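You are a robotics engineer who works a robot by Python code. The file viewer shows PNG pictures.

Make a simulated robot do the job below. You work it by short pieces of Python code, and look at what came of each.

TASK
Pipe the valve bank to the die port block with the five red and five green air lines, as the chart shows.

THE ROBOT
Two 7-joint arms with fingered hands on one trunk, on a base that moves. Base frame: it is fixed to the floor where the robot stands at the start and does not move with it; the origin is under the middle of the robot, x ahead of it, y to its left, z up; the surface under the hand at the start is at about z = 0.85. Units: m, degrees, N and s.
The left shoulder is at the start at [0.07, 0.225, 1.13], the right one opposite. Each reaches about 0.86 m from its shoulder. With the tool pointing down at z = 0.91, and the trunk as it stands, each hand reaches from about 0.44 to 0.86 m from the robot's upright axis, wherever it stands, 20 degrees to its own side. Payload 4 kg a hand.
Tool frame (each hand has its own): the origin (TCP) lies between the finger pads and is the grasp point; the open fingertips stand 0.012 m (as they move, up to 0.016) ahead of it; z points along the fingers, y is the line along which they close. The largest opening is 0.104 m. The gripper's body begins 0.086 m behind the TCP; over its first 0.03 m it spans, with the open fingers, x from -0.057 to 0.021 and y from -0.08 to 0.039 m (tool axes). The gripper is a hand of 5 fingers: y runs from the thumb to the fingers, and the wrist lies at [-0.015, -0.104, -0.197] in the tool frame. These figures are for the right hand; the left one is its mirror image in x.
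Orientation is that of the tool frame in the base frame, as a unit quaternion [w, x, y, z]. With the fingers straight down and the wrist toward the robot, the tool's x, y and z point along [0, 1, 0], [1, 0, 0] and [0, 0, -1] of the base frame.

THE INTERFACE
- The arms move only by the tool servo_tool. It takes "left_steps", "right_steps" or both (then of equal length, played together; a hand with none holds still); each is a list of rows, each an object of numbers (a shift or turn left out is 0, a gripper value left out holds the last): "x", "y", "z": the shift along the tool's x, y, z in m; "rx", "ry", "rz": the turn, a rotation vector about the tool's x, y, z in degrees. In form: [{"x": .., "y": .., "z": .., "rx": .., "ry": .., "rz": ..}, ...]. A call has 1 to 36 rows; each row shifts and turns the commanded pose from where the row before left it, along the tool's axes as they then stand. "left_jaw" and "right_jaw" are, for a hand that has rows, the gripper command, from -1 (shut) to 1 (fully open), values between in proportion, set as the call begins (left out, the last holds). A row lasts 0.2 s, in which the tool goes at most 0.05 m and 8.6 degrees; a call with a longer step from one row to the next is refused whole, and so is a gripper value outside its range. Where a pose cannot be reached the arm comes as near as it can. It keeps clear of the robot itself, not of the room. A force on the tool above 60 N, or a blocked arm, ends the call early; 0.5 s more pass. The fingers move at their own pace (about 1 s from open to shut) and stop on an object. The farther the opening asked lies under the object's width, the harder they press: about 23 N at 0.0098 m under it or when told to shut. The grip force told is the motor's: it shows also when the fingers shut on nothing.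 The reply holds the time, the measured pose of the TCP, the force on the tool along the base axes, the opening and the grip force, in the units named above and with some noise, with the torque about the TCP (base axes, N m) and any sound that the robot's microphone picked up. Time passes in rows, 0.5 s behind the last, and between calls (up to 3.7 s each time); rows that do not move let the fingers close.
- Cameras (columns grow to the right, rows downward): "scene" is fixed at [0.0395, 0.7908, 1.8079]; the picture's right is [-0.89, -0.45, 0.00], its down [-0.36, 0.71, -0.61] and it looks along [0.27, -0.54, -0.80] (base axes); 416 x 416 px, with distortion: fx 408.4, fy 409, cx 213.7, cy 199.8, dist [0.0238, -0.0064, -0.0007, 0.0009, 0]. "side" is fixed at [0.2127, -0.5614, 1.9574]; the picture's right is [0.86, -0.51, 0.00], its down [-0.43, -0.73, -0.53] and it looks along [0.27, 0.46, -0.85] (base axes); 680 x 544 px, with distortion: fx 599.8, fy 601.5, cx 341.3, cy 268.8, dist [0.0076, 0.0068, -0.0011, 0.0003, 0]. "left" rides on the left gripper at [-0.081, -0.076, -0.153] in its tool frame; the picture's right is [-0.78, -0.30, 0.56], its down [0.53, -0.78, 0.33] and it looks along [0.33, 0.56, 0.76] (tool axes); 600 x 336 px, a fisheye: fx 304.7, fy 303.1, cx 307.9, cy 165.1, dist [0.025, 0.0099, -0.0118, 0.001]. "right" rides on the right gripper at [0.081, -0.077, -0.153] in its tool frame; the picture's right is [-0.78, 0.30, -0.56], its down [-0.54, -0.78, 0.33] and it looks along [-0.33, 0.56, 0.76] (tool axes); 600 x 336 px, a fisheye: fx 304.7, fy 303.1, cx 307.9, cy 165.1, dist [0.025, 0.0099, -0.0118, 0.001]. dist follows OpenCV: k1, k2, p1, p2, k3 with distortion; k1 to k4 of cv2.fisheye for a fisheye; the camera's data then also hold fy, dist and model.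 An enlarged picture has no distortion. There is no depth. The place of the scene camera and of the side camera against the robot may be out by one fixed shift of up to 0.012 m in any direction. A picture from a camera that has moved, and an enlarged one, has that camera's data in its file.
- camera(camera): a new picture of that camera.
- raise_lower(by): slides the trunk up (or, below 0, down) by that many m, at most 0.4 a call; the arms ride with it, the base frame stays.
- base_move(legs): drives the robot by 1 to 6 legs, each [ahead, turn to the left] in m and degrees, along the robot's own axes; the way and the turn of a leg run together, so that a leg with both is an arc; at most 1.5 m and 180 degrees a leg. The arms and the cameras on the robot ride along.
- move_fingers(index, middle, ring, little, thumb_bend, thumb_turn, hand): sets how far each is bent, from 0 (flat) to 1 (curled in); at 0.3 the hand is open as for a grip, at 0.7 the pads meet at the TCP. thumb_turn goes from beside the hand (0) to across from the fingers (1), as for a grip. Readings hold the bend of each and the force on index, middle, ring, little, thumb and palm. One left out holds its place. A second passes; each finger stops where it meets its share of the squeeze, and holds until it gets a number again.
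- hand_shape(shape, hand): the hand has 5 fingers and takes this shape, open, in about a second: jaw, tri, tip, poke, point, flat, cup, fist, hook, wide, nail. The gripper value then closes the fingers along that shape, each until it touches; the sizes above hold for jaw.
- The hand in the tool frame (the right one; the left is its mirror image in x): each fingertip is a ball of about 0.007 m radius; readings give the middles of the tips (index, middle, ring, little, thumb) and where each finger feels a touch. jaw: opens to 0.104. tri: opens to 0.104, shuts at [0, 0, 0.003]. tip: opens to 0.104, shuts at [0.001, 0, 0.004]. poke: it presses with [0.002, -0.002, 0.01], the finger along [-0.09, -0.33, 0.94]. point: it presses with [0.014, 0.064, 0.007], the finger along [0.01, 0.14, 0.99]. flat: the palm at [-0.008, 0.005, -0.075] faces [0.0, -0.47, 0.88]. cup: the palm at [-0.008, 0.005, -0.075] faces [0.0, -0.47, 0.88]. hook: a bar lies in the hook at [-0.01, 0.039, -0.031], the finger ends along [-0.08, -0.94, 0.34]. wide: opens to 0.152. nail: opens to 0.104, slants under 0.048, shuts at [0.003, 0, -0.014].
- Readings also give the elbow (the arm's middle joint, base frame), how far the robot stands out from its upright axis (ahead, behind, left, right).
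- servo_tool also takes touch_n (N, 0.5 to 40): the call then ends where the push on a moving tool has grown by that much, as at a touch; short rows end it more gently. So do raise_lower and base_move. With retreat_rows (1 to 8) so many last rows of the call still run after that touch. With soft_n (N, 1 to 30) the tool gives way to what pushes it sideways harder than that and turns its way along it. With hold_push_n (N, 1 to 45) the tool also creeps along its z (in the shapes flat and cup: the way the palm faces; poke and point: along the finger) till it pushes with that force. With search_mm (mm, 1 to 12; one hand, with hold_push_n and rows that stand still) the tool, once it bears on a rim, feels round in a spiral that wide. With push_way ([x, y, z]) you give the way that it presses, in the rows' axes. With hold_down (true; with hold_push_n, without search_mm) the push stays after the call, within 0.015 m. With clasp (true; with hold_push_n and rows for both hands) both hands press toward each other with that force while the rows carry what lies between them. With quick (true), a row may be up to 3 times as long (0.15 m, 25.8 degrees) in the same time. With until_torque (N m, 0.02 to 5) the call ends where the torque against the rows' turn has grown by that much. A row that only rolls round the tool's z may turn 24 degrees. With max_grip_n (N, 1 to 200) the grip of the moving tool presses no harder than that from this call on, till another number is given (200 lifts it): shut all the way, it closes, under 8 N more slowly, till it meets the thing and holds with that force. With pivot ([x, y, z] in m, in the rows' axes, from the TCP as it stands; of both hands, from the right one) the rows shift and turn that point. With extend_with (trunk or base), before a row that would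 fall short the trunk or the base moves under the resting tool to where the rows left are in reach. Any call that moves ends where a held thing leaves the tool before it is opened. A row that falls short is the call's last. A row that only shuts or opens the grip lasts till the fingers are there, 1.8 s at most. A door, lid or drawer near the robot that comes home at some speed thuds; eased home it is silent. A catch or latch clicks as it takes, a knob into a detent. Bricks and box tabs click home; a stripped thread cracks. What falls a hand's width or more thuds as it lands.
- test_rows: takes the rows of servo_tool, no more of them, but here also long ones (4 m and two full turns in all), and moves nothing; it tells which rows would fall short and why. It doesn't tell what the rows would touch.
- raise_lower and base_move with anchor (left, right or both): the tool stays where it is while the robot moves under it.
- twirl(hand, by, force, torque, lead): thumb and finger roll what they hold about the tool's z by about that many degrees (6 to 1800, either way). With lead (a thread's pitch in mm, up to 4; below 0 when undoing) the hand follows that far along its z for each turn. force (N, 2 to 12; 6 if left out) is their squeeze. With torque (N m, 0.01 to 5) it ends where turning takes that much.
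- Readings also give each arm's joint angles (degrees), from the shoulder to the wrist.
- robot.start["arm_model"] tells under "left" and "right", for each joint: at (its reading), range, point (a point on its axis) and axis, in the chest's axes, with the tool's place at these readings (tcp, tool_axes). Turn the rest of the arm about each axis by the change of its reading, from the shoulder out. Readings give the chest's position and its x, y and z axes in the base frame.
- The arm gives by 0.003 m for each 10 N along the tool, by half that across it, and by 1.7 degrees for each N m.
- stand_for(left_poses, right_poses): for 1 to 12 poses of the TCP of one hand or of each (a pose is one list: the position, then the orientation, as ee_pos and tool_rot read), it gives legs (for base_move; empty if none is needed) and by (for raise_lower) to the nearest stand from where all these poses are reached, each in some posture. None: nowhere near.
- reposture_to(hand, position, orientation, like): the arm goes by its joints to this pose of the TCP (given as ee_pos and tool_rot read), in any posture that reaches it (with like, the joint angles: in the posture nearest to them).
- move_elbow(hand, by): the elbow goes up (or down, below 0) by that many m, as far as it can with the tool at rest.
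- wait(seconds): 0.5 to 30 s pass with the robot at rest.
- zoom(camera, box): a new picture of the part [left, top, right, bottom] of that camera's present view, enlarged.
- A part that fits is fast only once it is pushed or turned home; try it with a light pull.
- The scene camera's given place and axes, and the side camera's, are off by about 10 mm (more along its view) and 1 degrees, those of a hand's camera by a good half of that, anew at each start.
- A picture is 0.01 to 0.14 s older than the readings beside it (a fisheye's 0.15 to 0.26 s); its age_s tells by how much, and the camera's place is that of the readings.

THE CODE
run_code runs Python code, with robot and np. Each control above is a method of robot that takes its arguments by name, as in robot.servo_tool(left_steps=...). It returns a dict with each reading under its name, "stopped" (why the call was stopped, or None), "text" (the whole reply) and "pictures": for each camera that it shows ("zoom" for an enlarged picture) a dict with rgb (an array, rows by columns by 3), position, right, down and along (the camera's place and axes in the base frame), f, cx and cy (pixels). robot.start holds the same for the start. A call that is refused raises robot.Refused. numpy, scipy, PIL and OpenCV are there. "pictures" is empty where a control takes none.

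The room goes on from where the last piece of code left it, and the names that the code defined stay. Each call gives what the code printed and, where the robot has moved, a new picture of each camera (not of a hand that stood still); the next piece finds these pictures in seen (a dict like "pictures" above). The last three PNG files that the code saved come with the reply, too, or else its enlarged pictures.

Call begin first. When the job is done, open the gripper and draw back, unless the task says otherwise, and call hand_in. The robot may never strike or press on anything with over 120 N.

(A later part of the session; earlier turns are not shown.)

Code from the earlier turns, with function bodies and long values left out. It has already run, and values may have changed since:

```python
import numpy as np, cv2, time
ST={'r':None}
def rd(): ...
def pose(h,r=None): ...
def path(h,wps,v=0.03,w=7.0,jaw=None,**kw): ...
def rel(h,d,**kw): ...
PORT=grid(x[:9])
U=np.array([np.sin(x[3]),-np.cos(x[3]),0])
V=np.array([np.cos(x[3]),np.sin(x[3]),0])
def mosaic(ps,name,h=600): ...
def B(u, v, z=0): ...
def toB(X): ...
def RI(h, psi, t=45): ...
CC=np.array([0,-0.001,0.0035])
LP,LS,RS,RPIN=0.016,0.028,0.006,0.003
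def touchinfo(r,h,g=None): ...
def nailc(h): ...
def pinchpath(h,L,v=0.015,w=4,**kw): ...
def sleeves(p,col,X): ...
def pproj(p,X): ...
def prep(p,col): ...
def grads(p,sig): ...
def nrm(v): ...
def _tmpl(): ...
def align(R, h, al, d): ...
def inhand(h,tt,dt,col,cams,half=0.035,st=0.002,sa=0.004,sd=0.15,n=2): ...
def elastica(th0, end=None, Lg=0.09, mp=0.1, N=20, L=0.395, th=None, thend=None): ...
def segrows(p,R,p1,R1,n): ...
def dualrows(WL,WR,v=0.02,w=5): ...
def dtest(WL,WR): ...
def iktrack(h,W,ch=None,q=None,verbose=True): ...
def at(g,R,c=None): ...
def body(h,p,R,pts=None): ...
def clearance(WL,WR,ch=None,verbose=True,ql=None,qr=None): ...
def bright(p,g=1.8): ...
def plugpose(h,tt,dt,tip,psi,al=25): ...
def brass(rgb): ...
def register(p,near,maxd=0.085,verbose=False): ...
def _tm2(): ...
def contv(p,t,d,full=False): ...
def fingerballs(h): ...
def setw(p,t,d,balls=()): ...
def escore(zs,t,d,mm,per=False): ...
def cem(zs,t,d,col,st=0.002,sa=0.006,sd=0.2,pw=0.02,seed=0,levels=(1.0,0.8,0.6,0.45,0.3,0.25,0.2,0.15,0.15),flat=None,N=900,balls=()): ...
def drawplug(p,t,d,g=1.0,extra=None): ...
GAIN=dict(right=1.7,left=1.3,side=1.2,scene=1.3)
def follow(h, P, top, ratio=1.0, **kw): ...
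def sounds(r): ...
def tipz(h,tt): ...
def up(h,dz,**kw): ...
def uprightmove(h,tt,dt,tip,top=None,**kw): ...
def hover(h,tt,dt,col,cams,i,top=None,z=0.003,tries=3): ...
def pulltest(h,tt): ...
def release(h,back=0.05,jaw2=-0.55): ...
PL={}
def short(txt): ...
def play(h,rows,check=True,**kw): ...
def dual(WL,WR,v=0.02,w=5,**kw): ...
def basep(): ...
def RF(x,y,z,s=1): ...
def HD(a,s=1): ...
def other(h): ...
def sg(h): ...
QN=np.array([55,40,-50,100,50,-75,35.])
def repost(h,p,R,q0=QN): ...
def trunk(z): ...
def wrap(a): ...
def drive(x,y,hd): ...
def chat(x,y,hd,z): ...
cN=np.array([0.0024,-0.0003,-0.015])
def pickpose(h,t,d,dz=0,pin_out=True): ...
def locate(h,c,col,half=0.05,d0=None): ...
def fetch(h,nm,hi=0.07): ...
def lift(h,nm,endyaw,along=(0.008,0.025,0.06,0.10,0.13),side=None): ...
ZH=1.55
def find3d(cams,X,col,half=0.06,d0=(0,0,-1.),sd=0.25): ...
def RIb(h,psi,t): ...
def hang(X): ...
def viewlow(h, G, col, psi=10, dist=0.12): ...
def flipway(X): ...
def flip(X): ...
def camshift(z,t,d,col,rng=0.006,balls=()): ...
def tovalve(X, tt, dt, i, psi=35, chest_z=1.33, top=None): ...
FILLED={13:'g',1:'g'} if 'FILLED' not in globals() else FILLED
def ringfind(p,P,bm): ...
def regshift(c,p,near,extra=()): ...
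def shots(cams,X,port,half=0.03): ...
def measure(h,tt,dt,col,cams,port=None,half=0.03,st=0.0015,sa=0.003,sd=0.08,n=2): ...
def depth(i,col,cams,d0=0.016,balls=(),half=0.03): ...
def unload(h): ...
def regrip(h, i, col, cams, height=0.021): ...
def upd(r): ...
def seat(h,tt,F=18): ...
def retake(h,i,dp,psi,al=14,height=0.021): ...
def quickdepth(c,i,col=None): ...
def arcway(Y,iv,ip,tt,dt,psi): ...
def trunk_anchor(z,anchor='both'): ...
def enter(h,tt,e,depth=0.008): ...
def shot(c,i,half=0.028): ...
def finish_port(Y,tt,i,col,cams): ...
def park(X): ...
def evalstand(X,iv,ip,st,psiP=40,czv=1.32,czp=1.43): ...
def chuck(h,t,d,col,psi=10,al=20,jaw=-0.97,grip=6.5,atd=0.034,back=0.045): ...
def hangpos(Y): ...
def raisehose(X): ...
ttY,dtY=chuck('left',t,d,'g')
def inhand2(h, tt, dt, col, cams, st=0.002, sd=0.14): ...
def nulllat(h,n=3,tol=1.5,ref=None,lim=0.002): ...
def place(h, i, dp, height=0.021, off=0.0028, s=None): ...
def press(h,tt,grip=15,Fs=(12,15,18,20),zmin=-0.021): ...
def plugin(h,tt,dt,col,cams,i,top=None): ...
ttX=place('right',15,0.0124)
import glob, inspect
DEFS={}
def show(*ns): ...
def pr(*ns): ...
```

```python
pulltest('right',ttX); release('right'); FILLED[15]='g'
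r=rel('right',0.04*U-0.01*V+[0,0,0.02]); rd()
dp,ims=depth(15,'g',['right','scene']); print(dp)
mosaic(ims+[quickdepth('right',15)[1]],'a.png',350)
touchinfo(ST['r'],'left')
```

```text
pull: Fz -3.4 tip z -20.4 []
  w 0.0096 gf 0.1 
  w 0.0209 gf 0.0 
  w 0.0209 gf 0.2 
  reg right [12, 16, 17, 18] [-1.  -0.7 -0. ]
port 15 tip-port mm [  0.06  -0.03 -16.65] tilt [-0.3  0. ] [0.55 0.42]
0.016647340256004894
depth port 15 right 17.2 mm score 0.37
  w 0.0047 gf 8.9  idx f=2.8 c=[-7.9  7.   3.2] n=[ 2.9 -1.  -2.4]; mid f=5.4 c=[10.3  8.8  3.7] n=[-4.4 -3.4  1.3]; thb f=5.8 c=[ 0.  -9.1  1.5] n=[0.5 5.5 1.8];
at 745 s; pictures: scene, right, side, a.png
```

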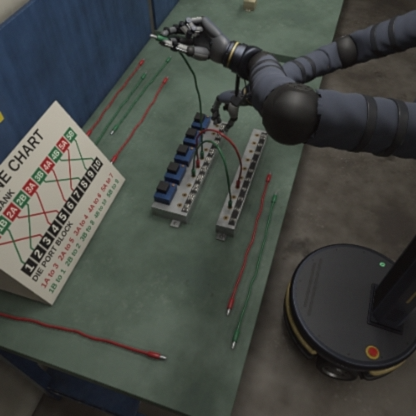

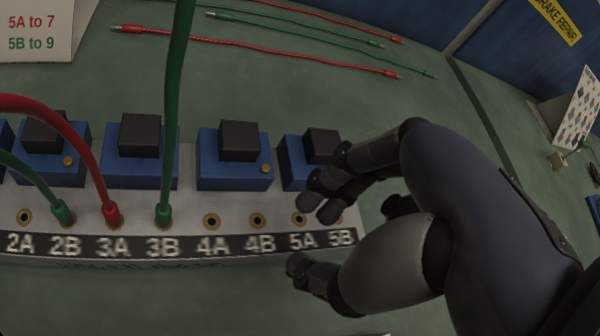

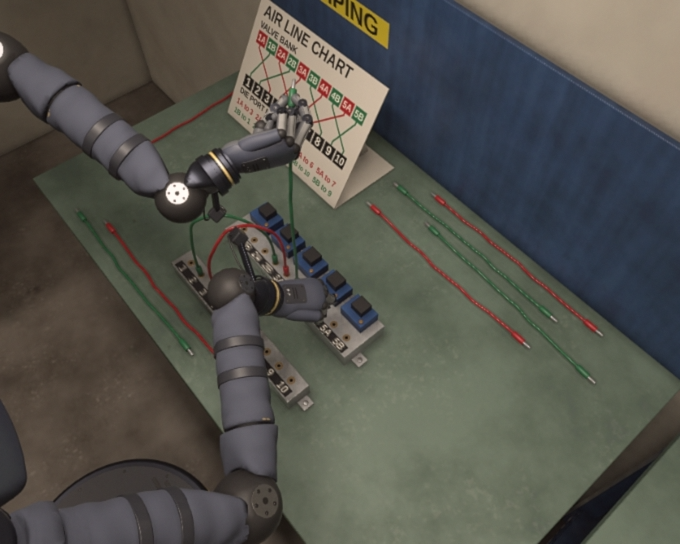

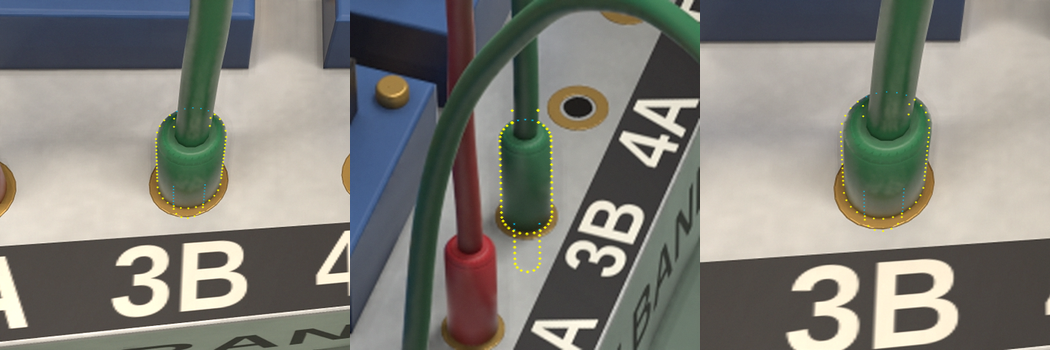

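```python
def toview(X,ip,du=0.196):
    s=sg(X); u=toB(PORT[ip])[0]+s*du
    return path(X,[(B(u,0.06,0.99),RI(X,30,25)),(B(u,0,0.95),RI(X,22,35))],v=0.02,w=5)
r=toview('right',7); show(r,'right')
rel('left',[0,0,-0.01]); trunk_anchor(1.43); rd()
ttY,dtY,sc,ims=measure('left',ttY,dtY,'g',['left','side','scene'],None,st=0.0025,sd=0.2,n=3); mosaic(ims,'a.png',380)
W=arcway('left',15,7,ttY,dtY,40); iktrack('left',W);
```

```text
None pos [0.3729, -0.2604, 0.9511] q [-0.191, 0.744, 0.597, 0.233] F [-0.1, 0.8, 0.0] w 0.0209 gf 0.0 J [21.9, 63.1, -50.3, 114.7, 22.5, -38.8, 96.0] elb [0.0466, -0.5915, 1.1728]
trunk None 1.4288
inhand tip [11.3 -2.4 35.6] alpha 15.8 beta -8.7 [0.34 0.73 0.67]
   l [  92   23 -109  101    6  -77   26] e 0.00 elb [0.16 0.28 1.43] wr [0.28 0.01 1.33]
   l [ 86  33 -99 110  30 -80  40] e 0.00 elb [0.13 0.33 1.4 ] wr [0.26 0.05 1.35]
   l [ 72  28 -89 116  35 -90  76] e 0.00 elb [0.13 0.31 1.33] wr [0.21 0.01 1.33]
   l [  51   14  -89  106   14 -100  116] e 0.00 elb [0.11 0.22 1.23] wr [ 0.17 -0.08  1.23]
   l [  44    4  -94   87    0 -101  133] e 0.00 elb [0.1  0.16 1.19] wr [ 0.16 -0.13  1.13]
   l [ 46   3 -93  79   1 -94 131] e 0.00 elb [0.11 0.16 1.2 ] wr [ 0.2  -0.13  1.12]
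at 752 s; pictures: scene, right, left, side, a.png
```

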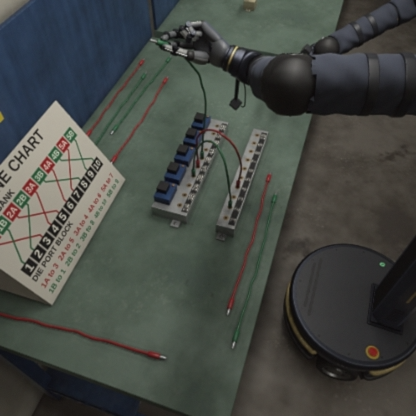

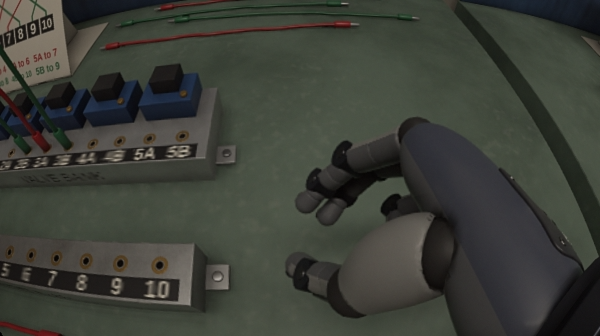

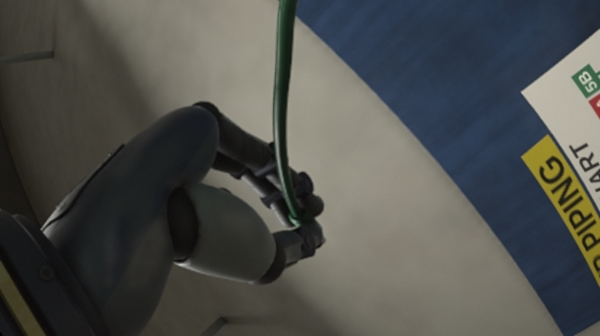

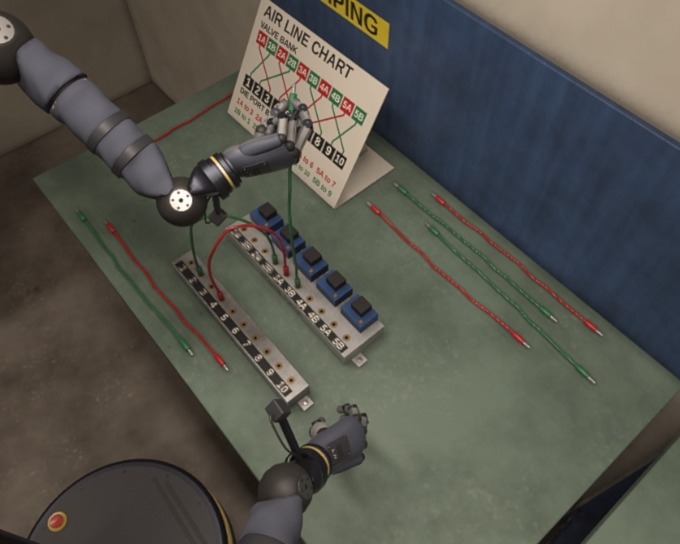

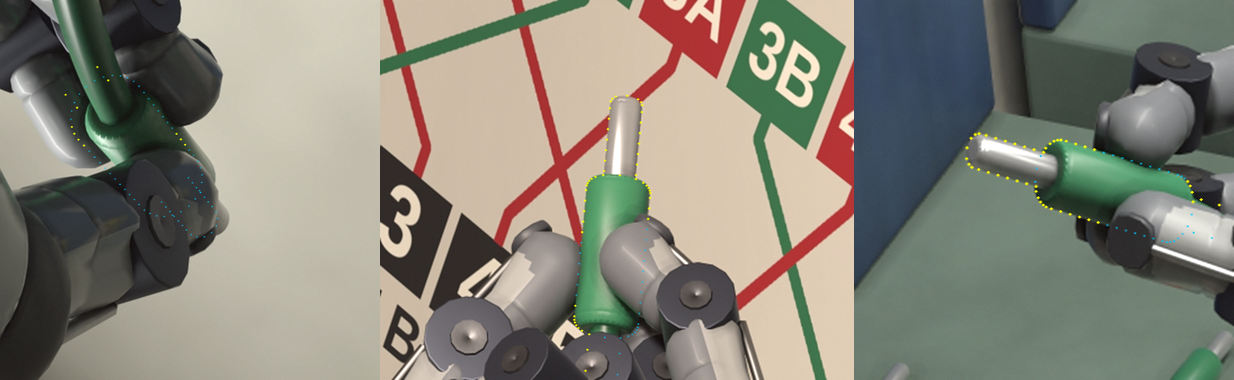

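```python
r=path('left',W[:3],v=.015,w=4); touchinfo(r,'left'); r=path('left',W[3:],v=.012,w=4); touchinfo(r,'left'); rd(); rd()
ttY,dtY,sc,ims=measure('left',ttY,dtY,'g',['left','right','side'],PORT[7],st=.002,sd=.2,n=3); mosaic(ims,'a.png',380)
```

```text
w 0.0049 gf 5.5  idx f=1.9 c=[-9.3  8.   4.3] n=[ 2.6 -0.7 -3. ]; mid f=3.4 c=[9.3 9.1 4.1] n=[-4.3 -2.5  0.3]; thb f=4.1 c=[-0.7 -9.3  1.6] n=[0.9 5.8 1.2];
  w 0.0048 gf 5.9  idx f=2.0 c=[-9.3  8.   4.3] n=[ 3.6 -1.1 -3.5]; mid f=3.3 c=[9.3 9.1 4.1] n=[-4.7 -3.5 -0.7]; thb f=3.8 c=[-0.7 -9.3  1.6] n=[1.  5.9 1. ];
  reg left [7, 8, 9] [ 0.4 -0.9  0.7]
  reg right [6, 7, 8, 9] [-0.5  0.2  0.5]
inhand tip [ 8.7 -3.4 36.2] alpha 15.2 beta -9.6 [0.57 0.48 0.59]
  tip-port u,v,z mm [ 2.78 -0.37 25.32] tilt u,v deg [ 1.3 -0.3]
at 765 s; pictures: scene, left, side, a.png
```

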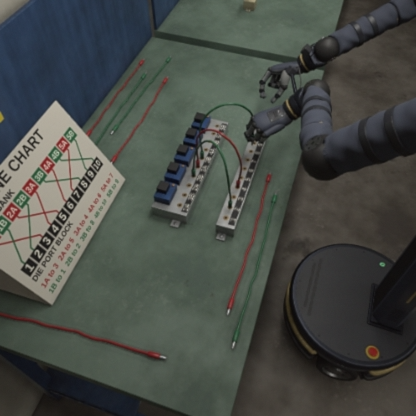

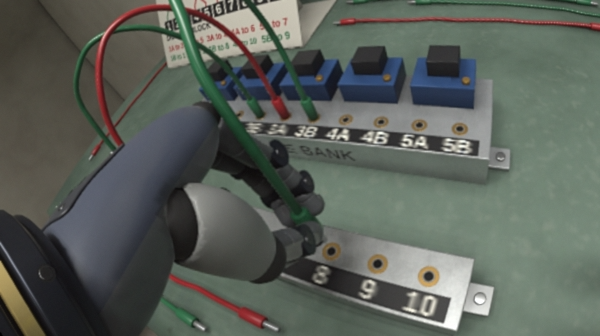

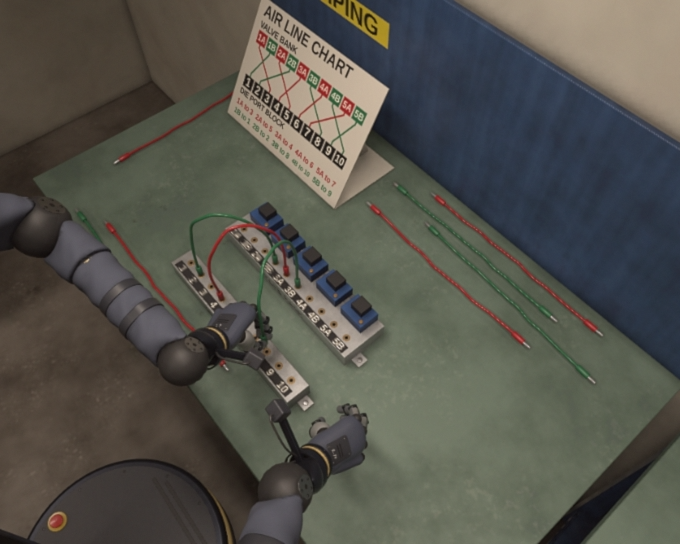

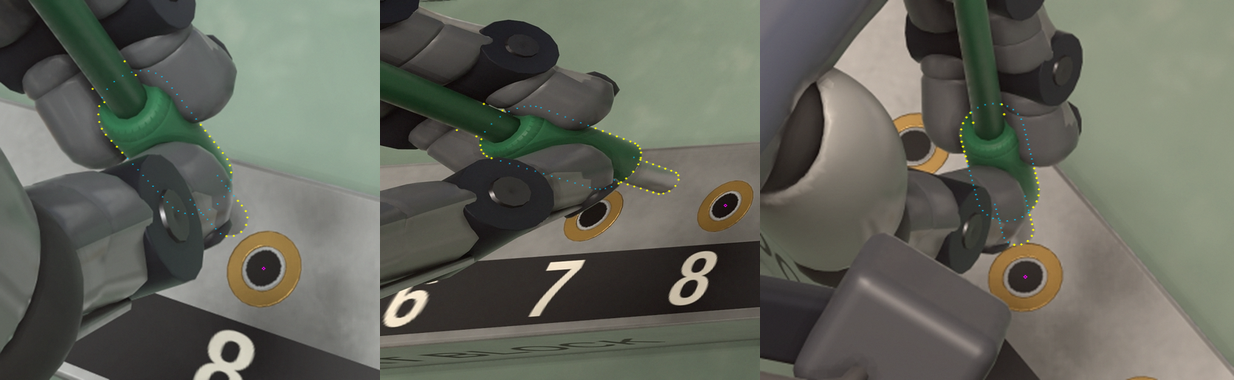

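```python
ok,ttY=plugin('left',ttY,dtY,'g',['left','side','right'],7); print(ok)
```

```text
reg left [7, 8, 9] [-1.  -0.4 -1.9]
  reg right [7, 5, 8, 9] [-0.5  0.3  0.3]
inhand tip [ 8.1 -3.6 36.4] alpha 14.7 beta -9.7 [0.6  0.63 0.51]
  tip-port u,v,z mm [-0.14 -0.01  3.11] tilt u,v deg [ 0.5 -0. ]
STOP: stopped in row 13 (left hand): the force on the tool changed by as much as was asked; the commanded pose now l
enter: tip z -4.9 [-1.2, -0.7, 0.0]
  w 0.0035 gf 7.4  idx f=1.4 c=[-9.4  5.9  2.6] n=[ 2.1 -1.5 -0.8]; mid f=5.1 c=[9.3 9.1 4.1] n=[-4.7 -1.7  2.1]; thb f=6.7 c=[-0.5 -8.3  2.4] n=[0.  6.6 0.5];
first push tip z -10.0 [-1.0, 0.7, 3.3]
  w 0.0143 gf 0.0 
  reg left [6, 8, 9] [ 0.  -0.9  0.3]
  reg right [6, 7, 5, 8, 9] [-0.5  0.3  0.4]
port 7 tip-port mm [-2.58 -0.24 -9.57] tilt [-5.2 -0.2] [0.54 0.52 0.38]
place err [ 0.4 -0.3 -0.6]
  w 0.0031 gf 15.2  idx f=5.1 c=[-8.1  3.2  2.6] n=[ 4.1  0.1 -2.3]; mid f=9.2 c=[ 9.6 10.1  3.7] n=[-2.5 -4.  -0.2]; thb f=13.5 c=[ 0.3 -9.3  2.8] n=[0.9 5.8 0.2];
 push 12 lat [-1.3 -0.2] tip z -12.7 [-2.2, -0.1, 10.4] None [] [6.3, 12.6, 0.0, 0.0, 15.1, 0.0]
 push 15 lat [-1.2  0. ] tip z -15.6 [-1.9, 0.3, 10.5] None ['heard: snap'] [7.0, 13.3, 0.1, 0.1, 15.1, 0.0]
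 seat tip z -15.8 -> -19.0 [-2.6, -0.9, 17.4] [7.6, 14.1, 0.0, 0.1, 16.4, 0.0]
snap [(788.9, 'heard: snap')]
True
at 791 s; pictures: scene, left, side, a.png, b.png
```

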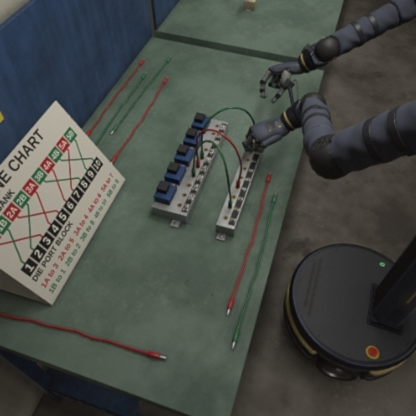

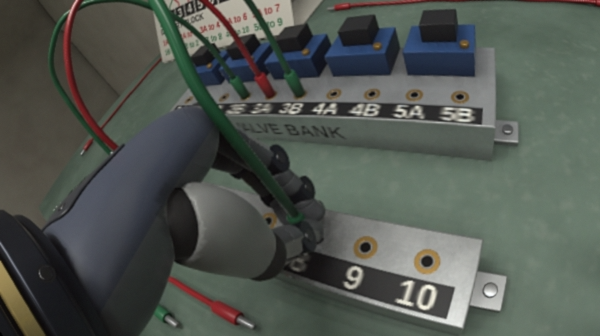

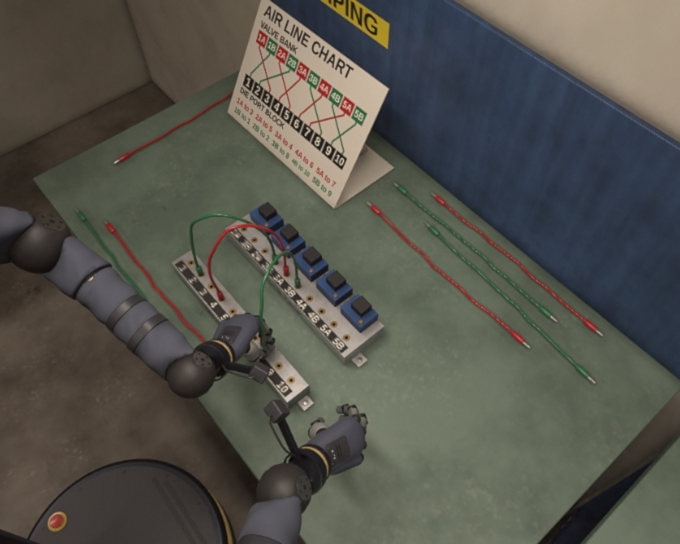

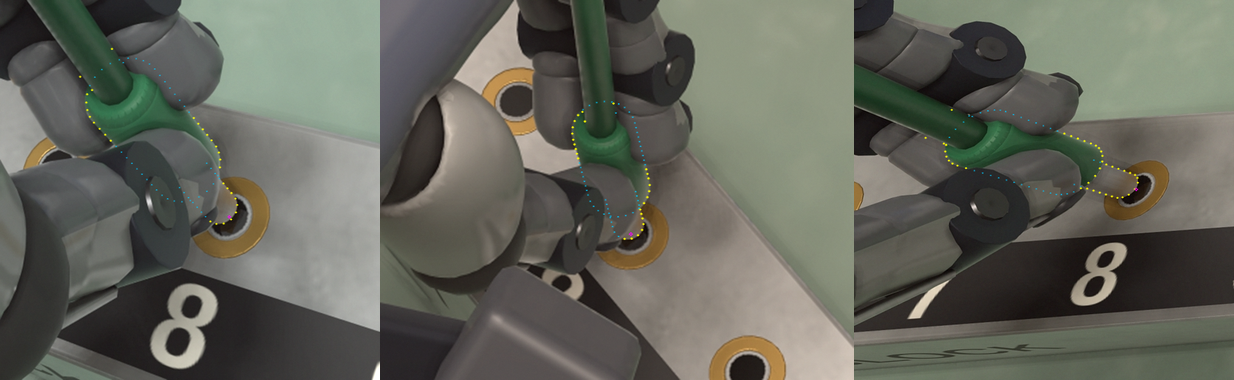

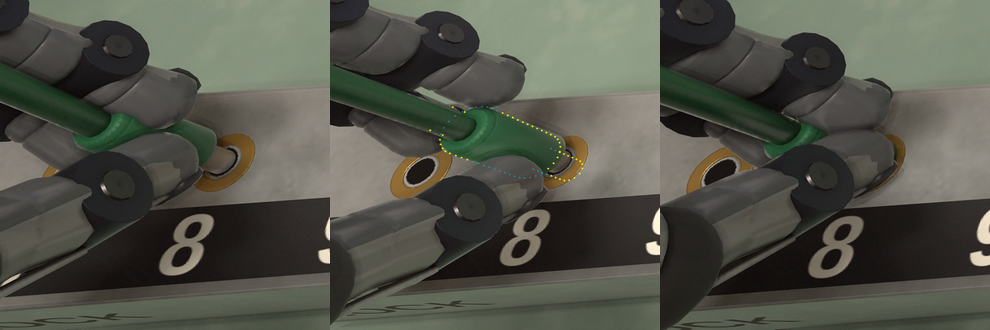

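```python
finish_port('left',ttY,7,'g',['right','side'])
dp,ims=depth(7,'g',['right','side','scene']); mosaic(ims,'b.png',350)
```

```text
pull: Fz -4.6 tip z -15.9 []
  w 0.0097 gf 0.0 
  w 0.0216 gf 0.0 
  w 0.0216 gf 0.1 
depth port 7 right 15.8 mm score 0.37
depth port 7 side 15.4 mm score 0.33
  reg right [6, 4, 5, 8, 9] [-0.6 -0.3  0.4]
port 7 tip-port mm [ -2.01   0.67 -16.11] tilt [-3.   0.4] [0.41 0.52 0.44]
at 808 s; pictures: scene, left, side, a.png, b.png
```

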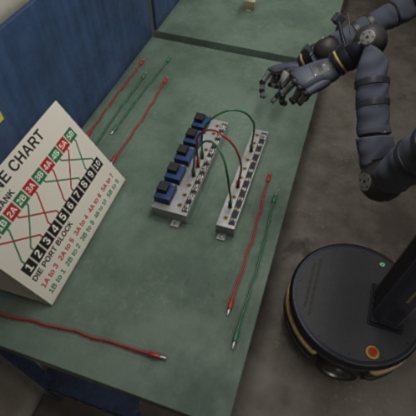

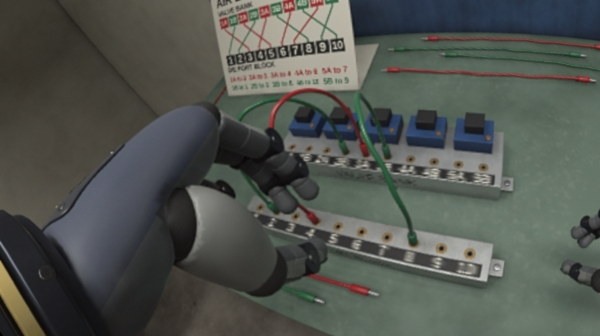

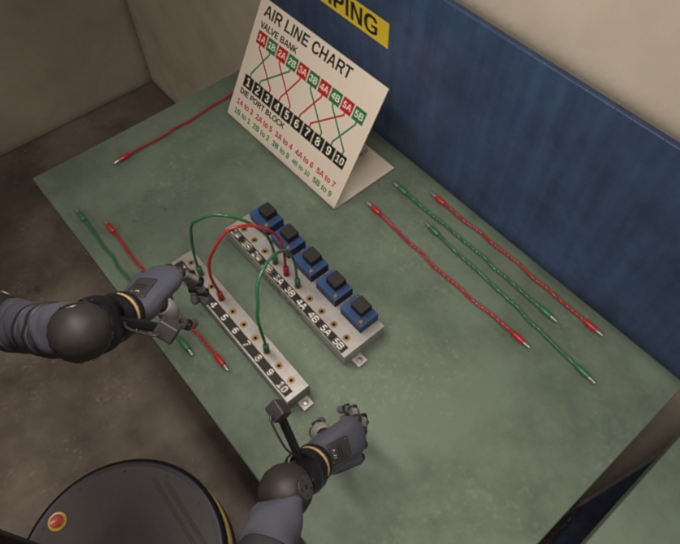

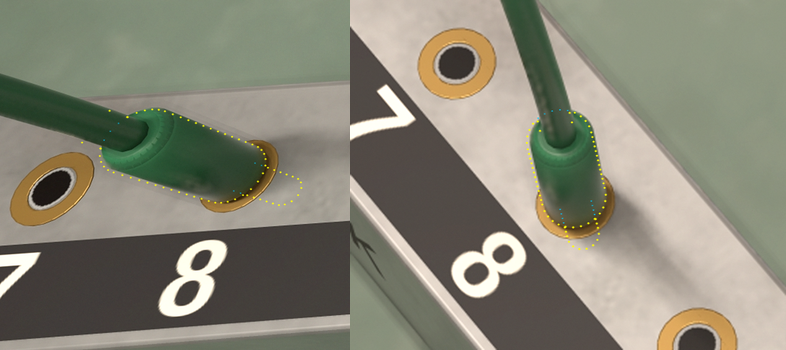

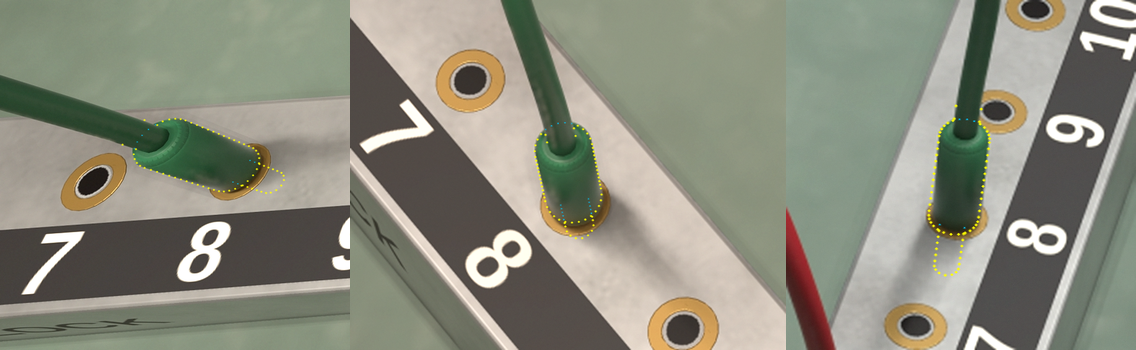

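```python
X,Y,col,nm,iv,ip='right','left','r','R4b',16,5
park(X); drive(0,-0.2,14); trunk(1.19)
ok=fetch(X,nm); print(ok)
```

```text
left off target by 6.8 mm 0.0 deg
park right [58.4, 66.7, -47.6, 119.8, 61.5, -78.2, 48.2]
  left off target by 3.6 mm 0.3 deg
repost left None [93.4, 63.0, -64.2, 127.2, 48.8, -74.4, -14.7]
park left [93.4, 63.0, -64.2, 127.2, 48.8, -74.4, -14.7]
legs [[0.0, -36.812], [0.19, 0.0], [0.0, 42.712]]
None [-0.0022, -0.1927, 13.9] []
flat plug [0.5821 0.4073 0.8568] heading -80.5 [0.7]
vs side cam mm [-0.1 -0.6  0. ]
  w 0.0255 gf 0.0 
  w 0.005 gf 5.2  idx f=5.2 c=[  3.6   8.4 -13.2] n=[ 0.4 -4.9  0. ]; thb f=4.9 c=[  3.7 -13.1 -15.6] n=[-0.8  5.   2.3];
True
at 841 s; pictures: scene, right, left, side, pick.png
```

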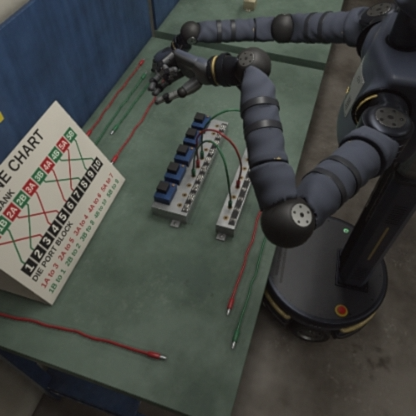

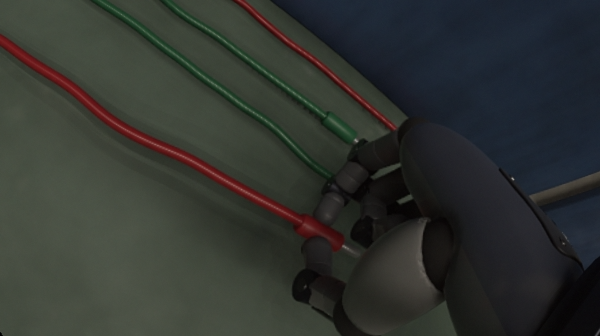

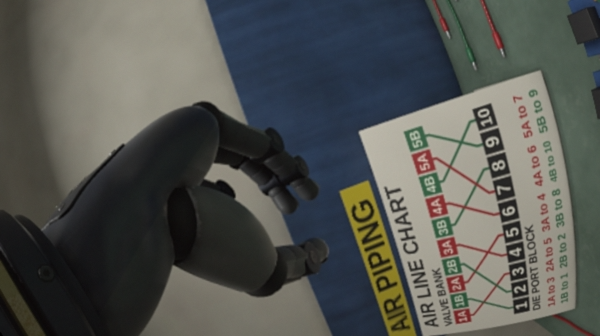

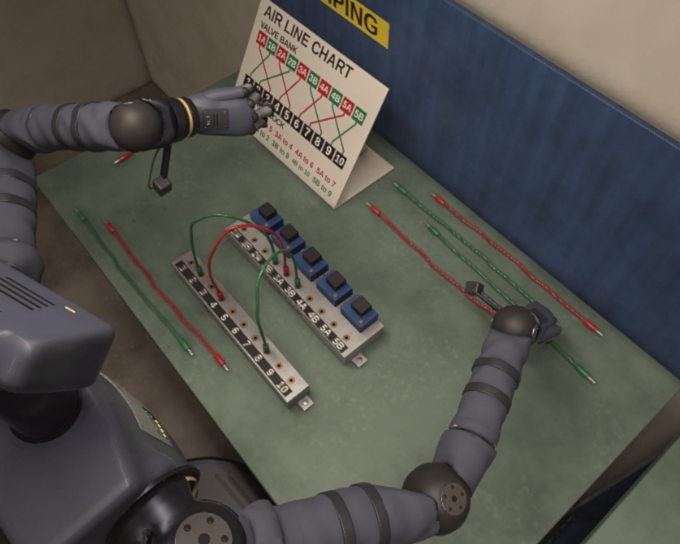

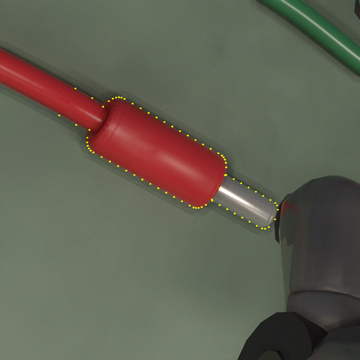

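```python
ok=lift(X,nm,-45,along=(0.008,0.03,0.08,0.14,0.2),side=(-0.06,-0.02,0)); assert ok
raisehose(X); drive(-0.17,-0.10,8); touchinfo(ST['r'],X)
G=pose(X)[0]+pose(X)[1]@nailc(X)-[0,0,0.42]; print(G,toB(G))
```

```text
w 0.005 gf 4.9  idx f=4.9 c=[  3.6   8.4 -13.2] n=[-0.5 -4.4  1.6]; thb f=4.7 c=[  3.7 -13.1 -15.6] n=[-0.6  5.2  2.5];
  w 0.005 gf 5.3  idx f=5.0 c=[  3.6   8.4 -13.2] n=[-0.5 -4.   1.2]; thb f=4.6 c=[  3.7 -13.1 -15.6] n=[-0.5  5.8  2.5];
legs [[0.0, -42.818], [-0.192, 0.0], [0.0, 36.918]]
None [-0.1708, -0.1043, 7.9] []
  w 0.0052 gf 5.0  idx f=4.0 c=[  3.6   8.4 -13.2] n=[ 0.1 -5.9  0.8]; thb f=4.1 c=[  3.7 -13.1 -15.6] n=[-0.5  4.5  2.8];
[ 0.4409 -0.0641  1.1306] [0.2794 0.0995 1.1306]
at 863 s; pictures: scene, right, left, side
```

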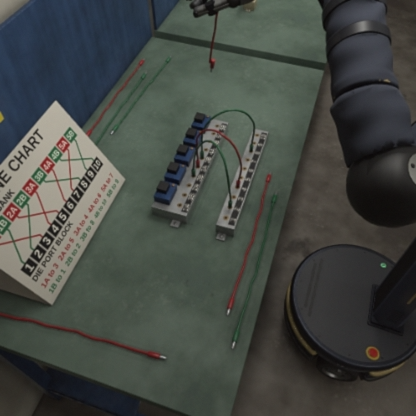

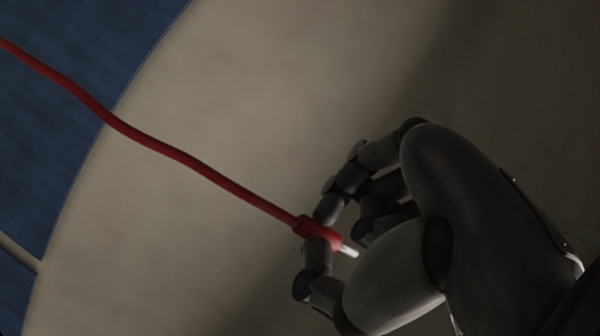

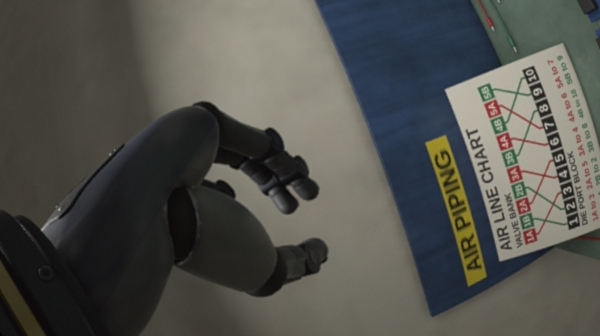

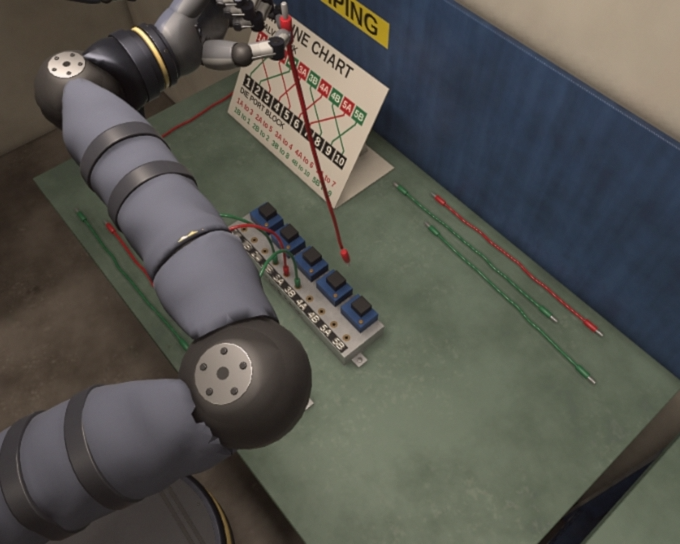

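```python
t,d,sc,ims=viewlow(Y,G,col); mosaic(ims,'a.png',350); print(t-0.03*d-G)
```

```text
plug [0.2858 0.0989 1.0975] dir [-0.0006  0.0031 -1.    ] score [0.14 0.7  0.68] ['left', 'side', 'scene']
[ 0.0005 -0.0065 -0.003 ]
at 874 s; pictures: scene, left, side, a.png
```

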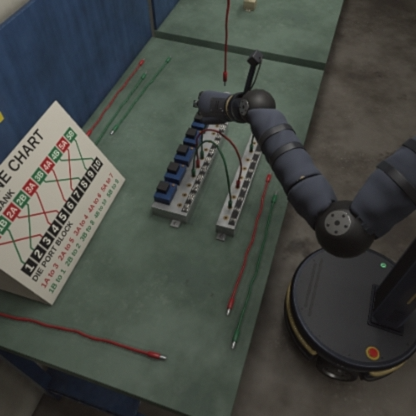

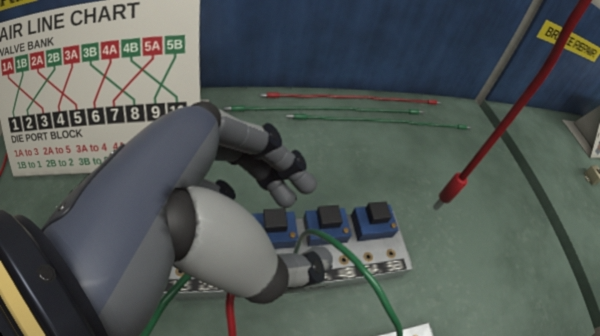

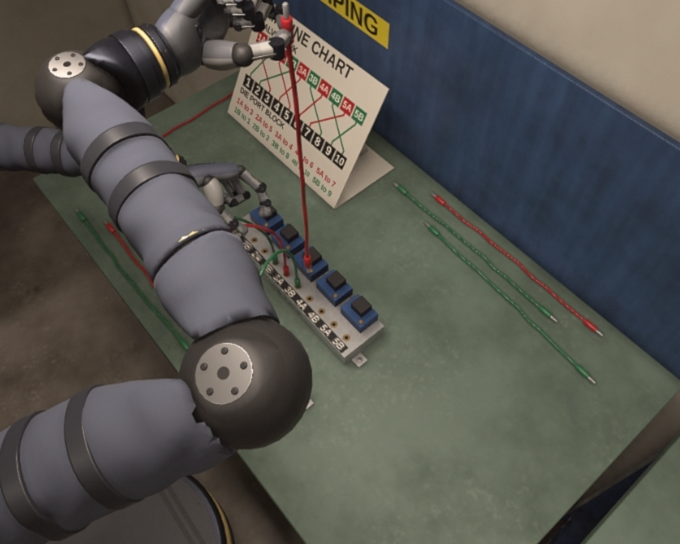

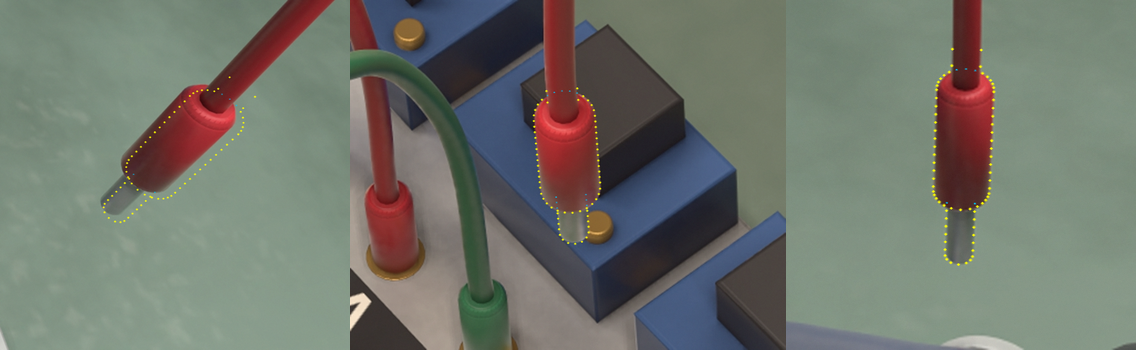

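```python
ttY,dtY=chuck(Y,t,d,col)
r=upd(robot.servo_tool(**{Y+'_steps':[{}]*3,Y+'_jaw':-0.97},max_grip_n=8)); touchinfo(r,Y)
```

```text
own-camera shift [ 4.5 -0.  -0. ] [0.65] move [5.5 2.1 0.1]
  w 0.0019 gf 4.9  idx f=0.7 c=[-9.1  4.8  3.8] n=[ 6.4 -1.9 -1.2]; mid f=4.5 c=[8.9 9.1 4.5] n=[-3.7 -3.8  0.7]; thb f=4.7 c=[ -0.1 -12.4   2.6] n=[0.9 6.3 0.5];
  w 0.0035 gf 5.1  idx f=0.8 c=[-9.1  4.8  3.8] n=[ 5.5 -2.5 -1.9]; mid f=6.0 c=[8.1 8.7 4.4] n=[-2.7 -3.2  1. ]; thb f=6.0 c=[  0.6 -10.9   3.9] n=[ 1.   4.7 -0.9];
at 884 s; pictures: scene, left, side, chuck.png
```

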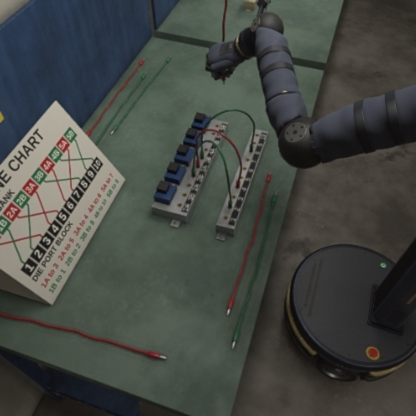

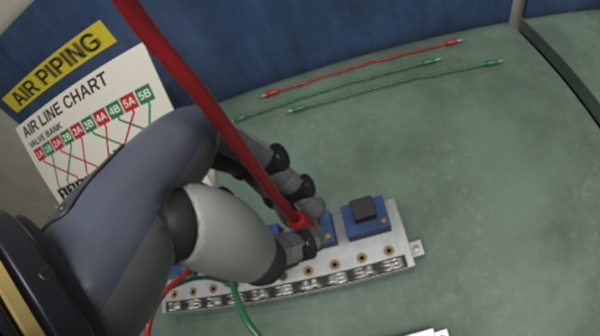

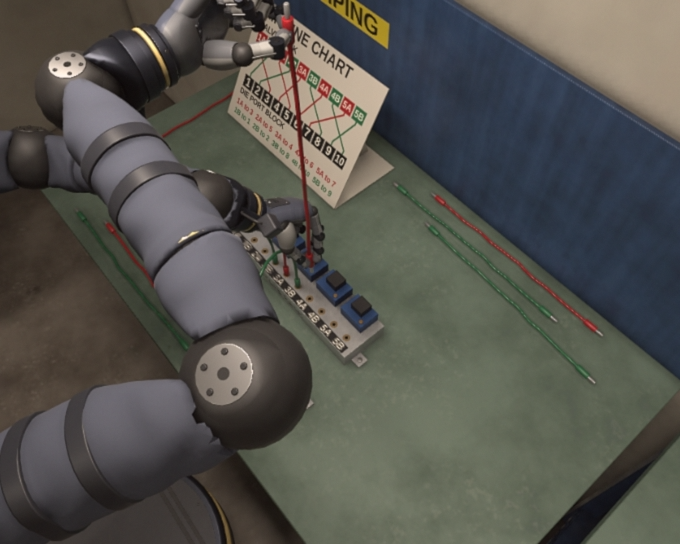

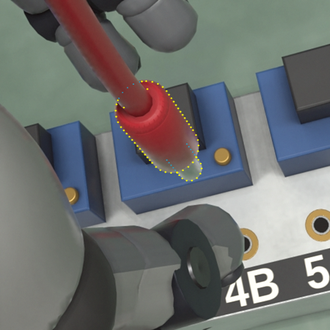

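```python
ttY,dtY,sc,ims=measure(Y,ttY,dtY,col,[Y,'side','scene'],None,st=0.002,sd=0.15,n=2); mosaic(ims,'b.png',300)
flip(X)
t,d,sc,ims=viewlow(X,hangpos(Y),col); mosaic(ims,'a.png',350); touchinfo(ST['r'],Y)
```

```text
inhand tip [ 8.4 -3.7 36.7] alpha 12.9 beta -3.7 [0.47 0.61 0.44]
  w 0.0002 gf 7.3  idx f=0.6 c=[-7.8  1.   3. ] n=[ 2.9  1.1 -3.2]; mid f=7.3 c=[9.  8.6 5.1] n=[-3.  -3.2 -0.8]; thb f=8.1 c=[-1.8 -8.8  3.1] n=[ 1.9  4.7 -0.4];
  w 0.0032 gf 4.8  idx f=6.0 c=[  4.2   6.6 -12.7] n=[-2.1 -4.5  2.6]; thb f=6.0 c=[  3.9 -14.5 -13.8] n=[-2.8  5.8  5. ];
  w 0.0002 gf 8.0  idx f=1.1 c=[-7.8  1.   3. ] n=[ 3.1 -0.2 -3.2]; mid f=7.3 c=[9.  8.6 5.1] n=[-3.5 -2.7  0.9]; thb f=8.0 c=[-1.8 -8.8  3.1] n=[ 1.2  5.4 -0.2];
  w 0.0043 gf 4.8  idx f=6.4 c=[  2.9   8.5 -12.5] n=[-2.2 -4.2  4.1]; thb f=6.3 c=[  2.1 -13.2 -15.7] n=[-2.3  5.7  7.9];
  w 0.0005 gf 8.2  idx f=1.1 c=[-7.8  1.   3. ] n=[ 2.4  0.4 -2.3]; mid f=7.4 c=[9.  8.6 5.1] n=[-3.6 -3.2  0.3]; thb f=8.1 c=[-1.8 -8.8  3.1] n=[ 1.1  4.3 -0.4];
plug [0.2237 0.058  1.1285] dir [-0.0287 -0.0152 -0.9995] score [0.34 0.7  0.69] ['right', 'side', 'scene']
  w 0.0005 gf 8.6  idx f=1.5 c=[-8.6  2.3  3.2] n=[ 3.5 -2.  -0.9]; mid f=7.4 c=[9.  8.6 5.1] n=[-3.6 -2.4  0.6]; thb f=8.0 c=[-1.8 -8.8  3.1] n=[ 1.9  4.7 -0.3];
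at 904 s; pictures: scene, right, left, side, b.png, a.png
```

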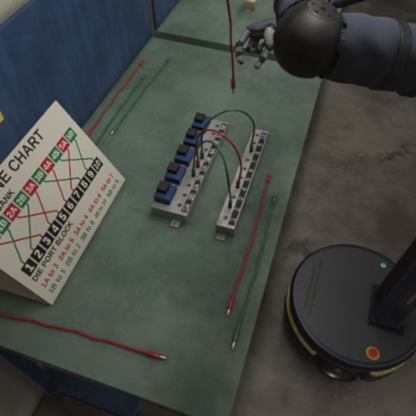

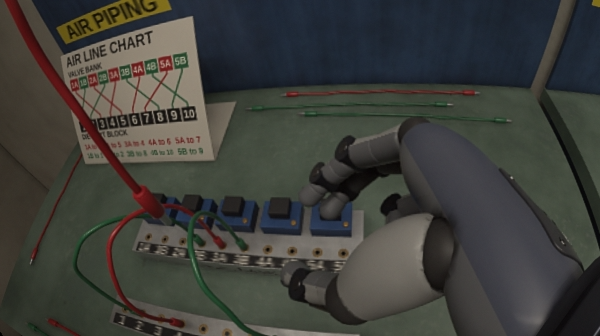

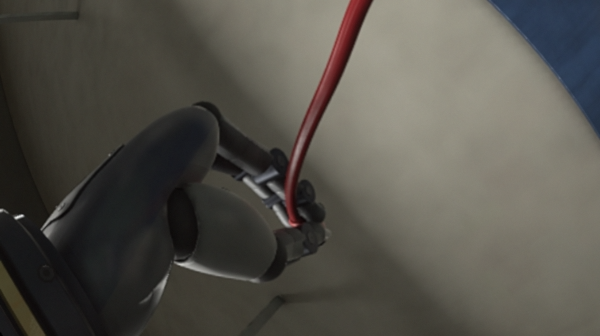

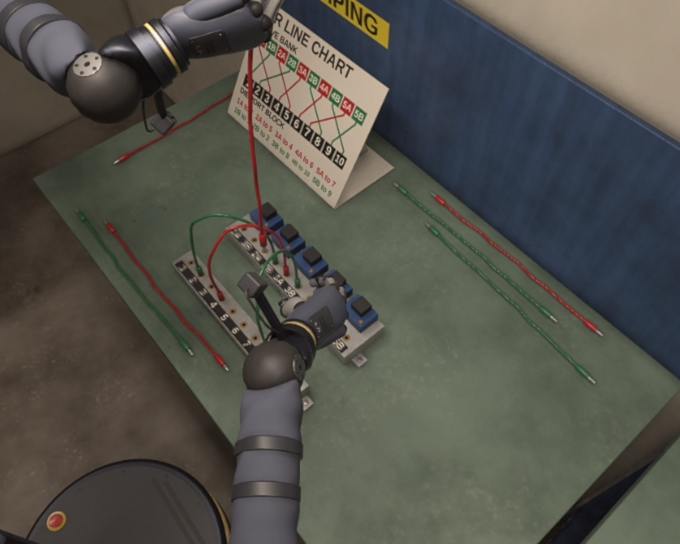

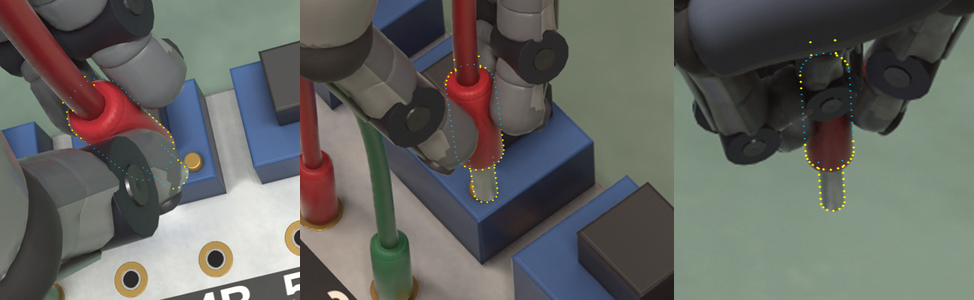

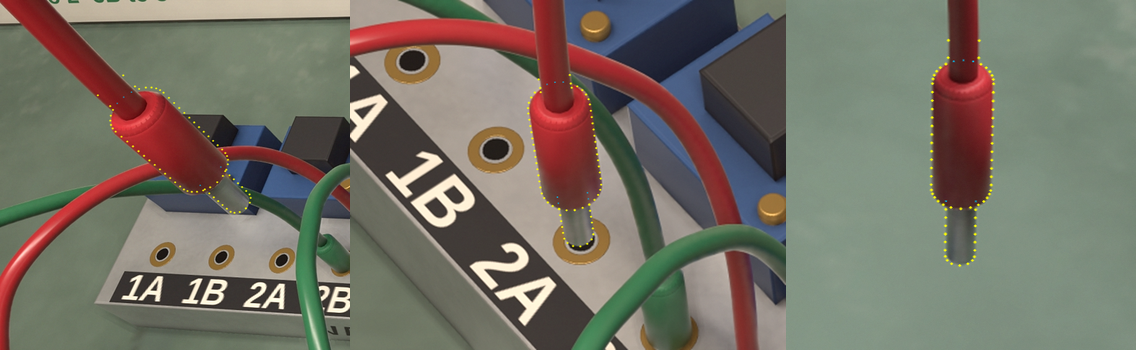

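```python
ttX,dtX=chuck(X,t,d,col); print(ST['r'][X+'_fingertips'])
ttX,dtX,sc,ims=inhand2(X,ttX,dtX,col,[X,'side','scene']); mosaic(ims,'a.png',330)
open('lib28.py','w').write('''
def tovalve(X,tt,dt,i,psi=35,chest_z=1.33,du=0.06):
    # carry the lower plug from the hanging place to 25 mm over port i; the other hand keeps the hose upright
    Y=other(X); s=sg(X); P=plugpose(X,tt,dt,PORT[i]+[0,0,0.025],psi,17); p0,Rx=pose(X); py,Ry_=pose(Y); off=py-p0-[0,0,0.015]
    a=P[0]+du*s*U-0.02*V; a[2]=p0[2]; b=P[0]+(du-0.01)*s*U-0.015*V+[0,0,0.025]; c=P[0]+0.02*s*U-0.005*V+[0,0,0.005]
    def go(W,v=0.015):
        WY=[(w[0]+off-0.4*max(0,(w[0]-P[0])@U*s)*s*U-[0,0,0.06*max(0,(w[0]-P[0])@U*s)],Ry_) for w in W]; return dual(*((WY,W) if X=='right' else (W,WY)),v=v,w=4)
    go([(a,P[1])])
    if chest_z-ST['r']['chest position'][2]<-0.005: trunk(chest_z)
    go([(b,P[1])]); go([(c,P[1]),P],0.01); rd(); r=rd(); touchinfo(r,X); touchinfo(r,Y); show(r,X)
def toview(X,ip,du=0.196):
    s=sg(X); u=toB(PORT[ip])[0]+s*du
    return path(X,[(B(u,0.06,0.99),RI(X,30,25)),(B(u,0,0.95),RI(X,22,35))],v=0.02,w=5)
'''); exec(open('lib28.py').read())
```

```text
own-camera shift [ 0.8  0.8 -0. ] [0.65] move [ 0.3  1.2 -1. ]
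  w 0.002 gf 4.3  idx f=2.4 c=[ 8.8 10.   4.6] n=[-3.2 -4.1 -2.3]; mid f=4.1 c=[-9.1  9.7  4.5] n=[ 4.2 -3.4  1.6]; thb f=5.6 c=[ 0.9 -8.7  3.1] n=[0.3 6.2 1.5];
[[0.0088, 0.01, 0.0046], [-0.0091, 0.0097, 0.0045], [-0.0248, -0.0067, -0.0629], [-0.0368, -0.0077, -0.0676], [0.0009, -0.0087, 0.0031]]
  reg right [4, 5, 6] [-0.3 -0.3  0.1]
inhand tip [-9.8  0.4 36.2] alpha -16.3 beta -3.8 [0.75 0.06 0.69]
at 913 s; pictures: scene, right, side, chuck.png, a.png
```

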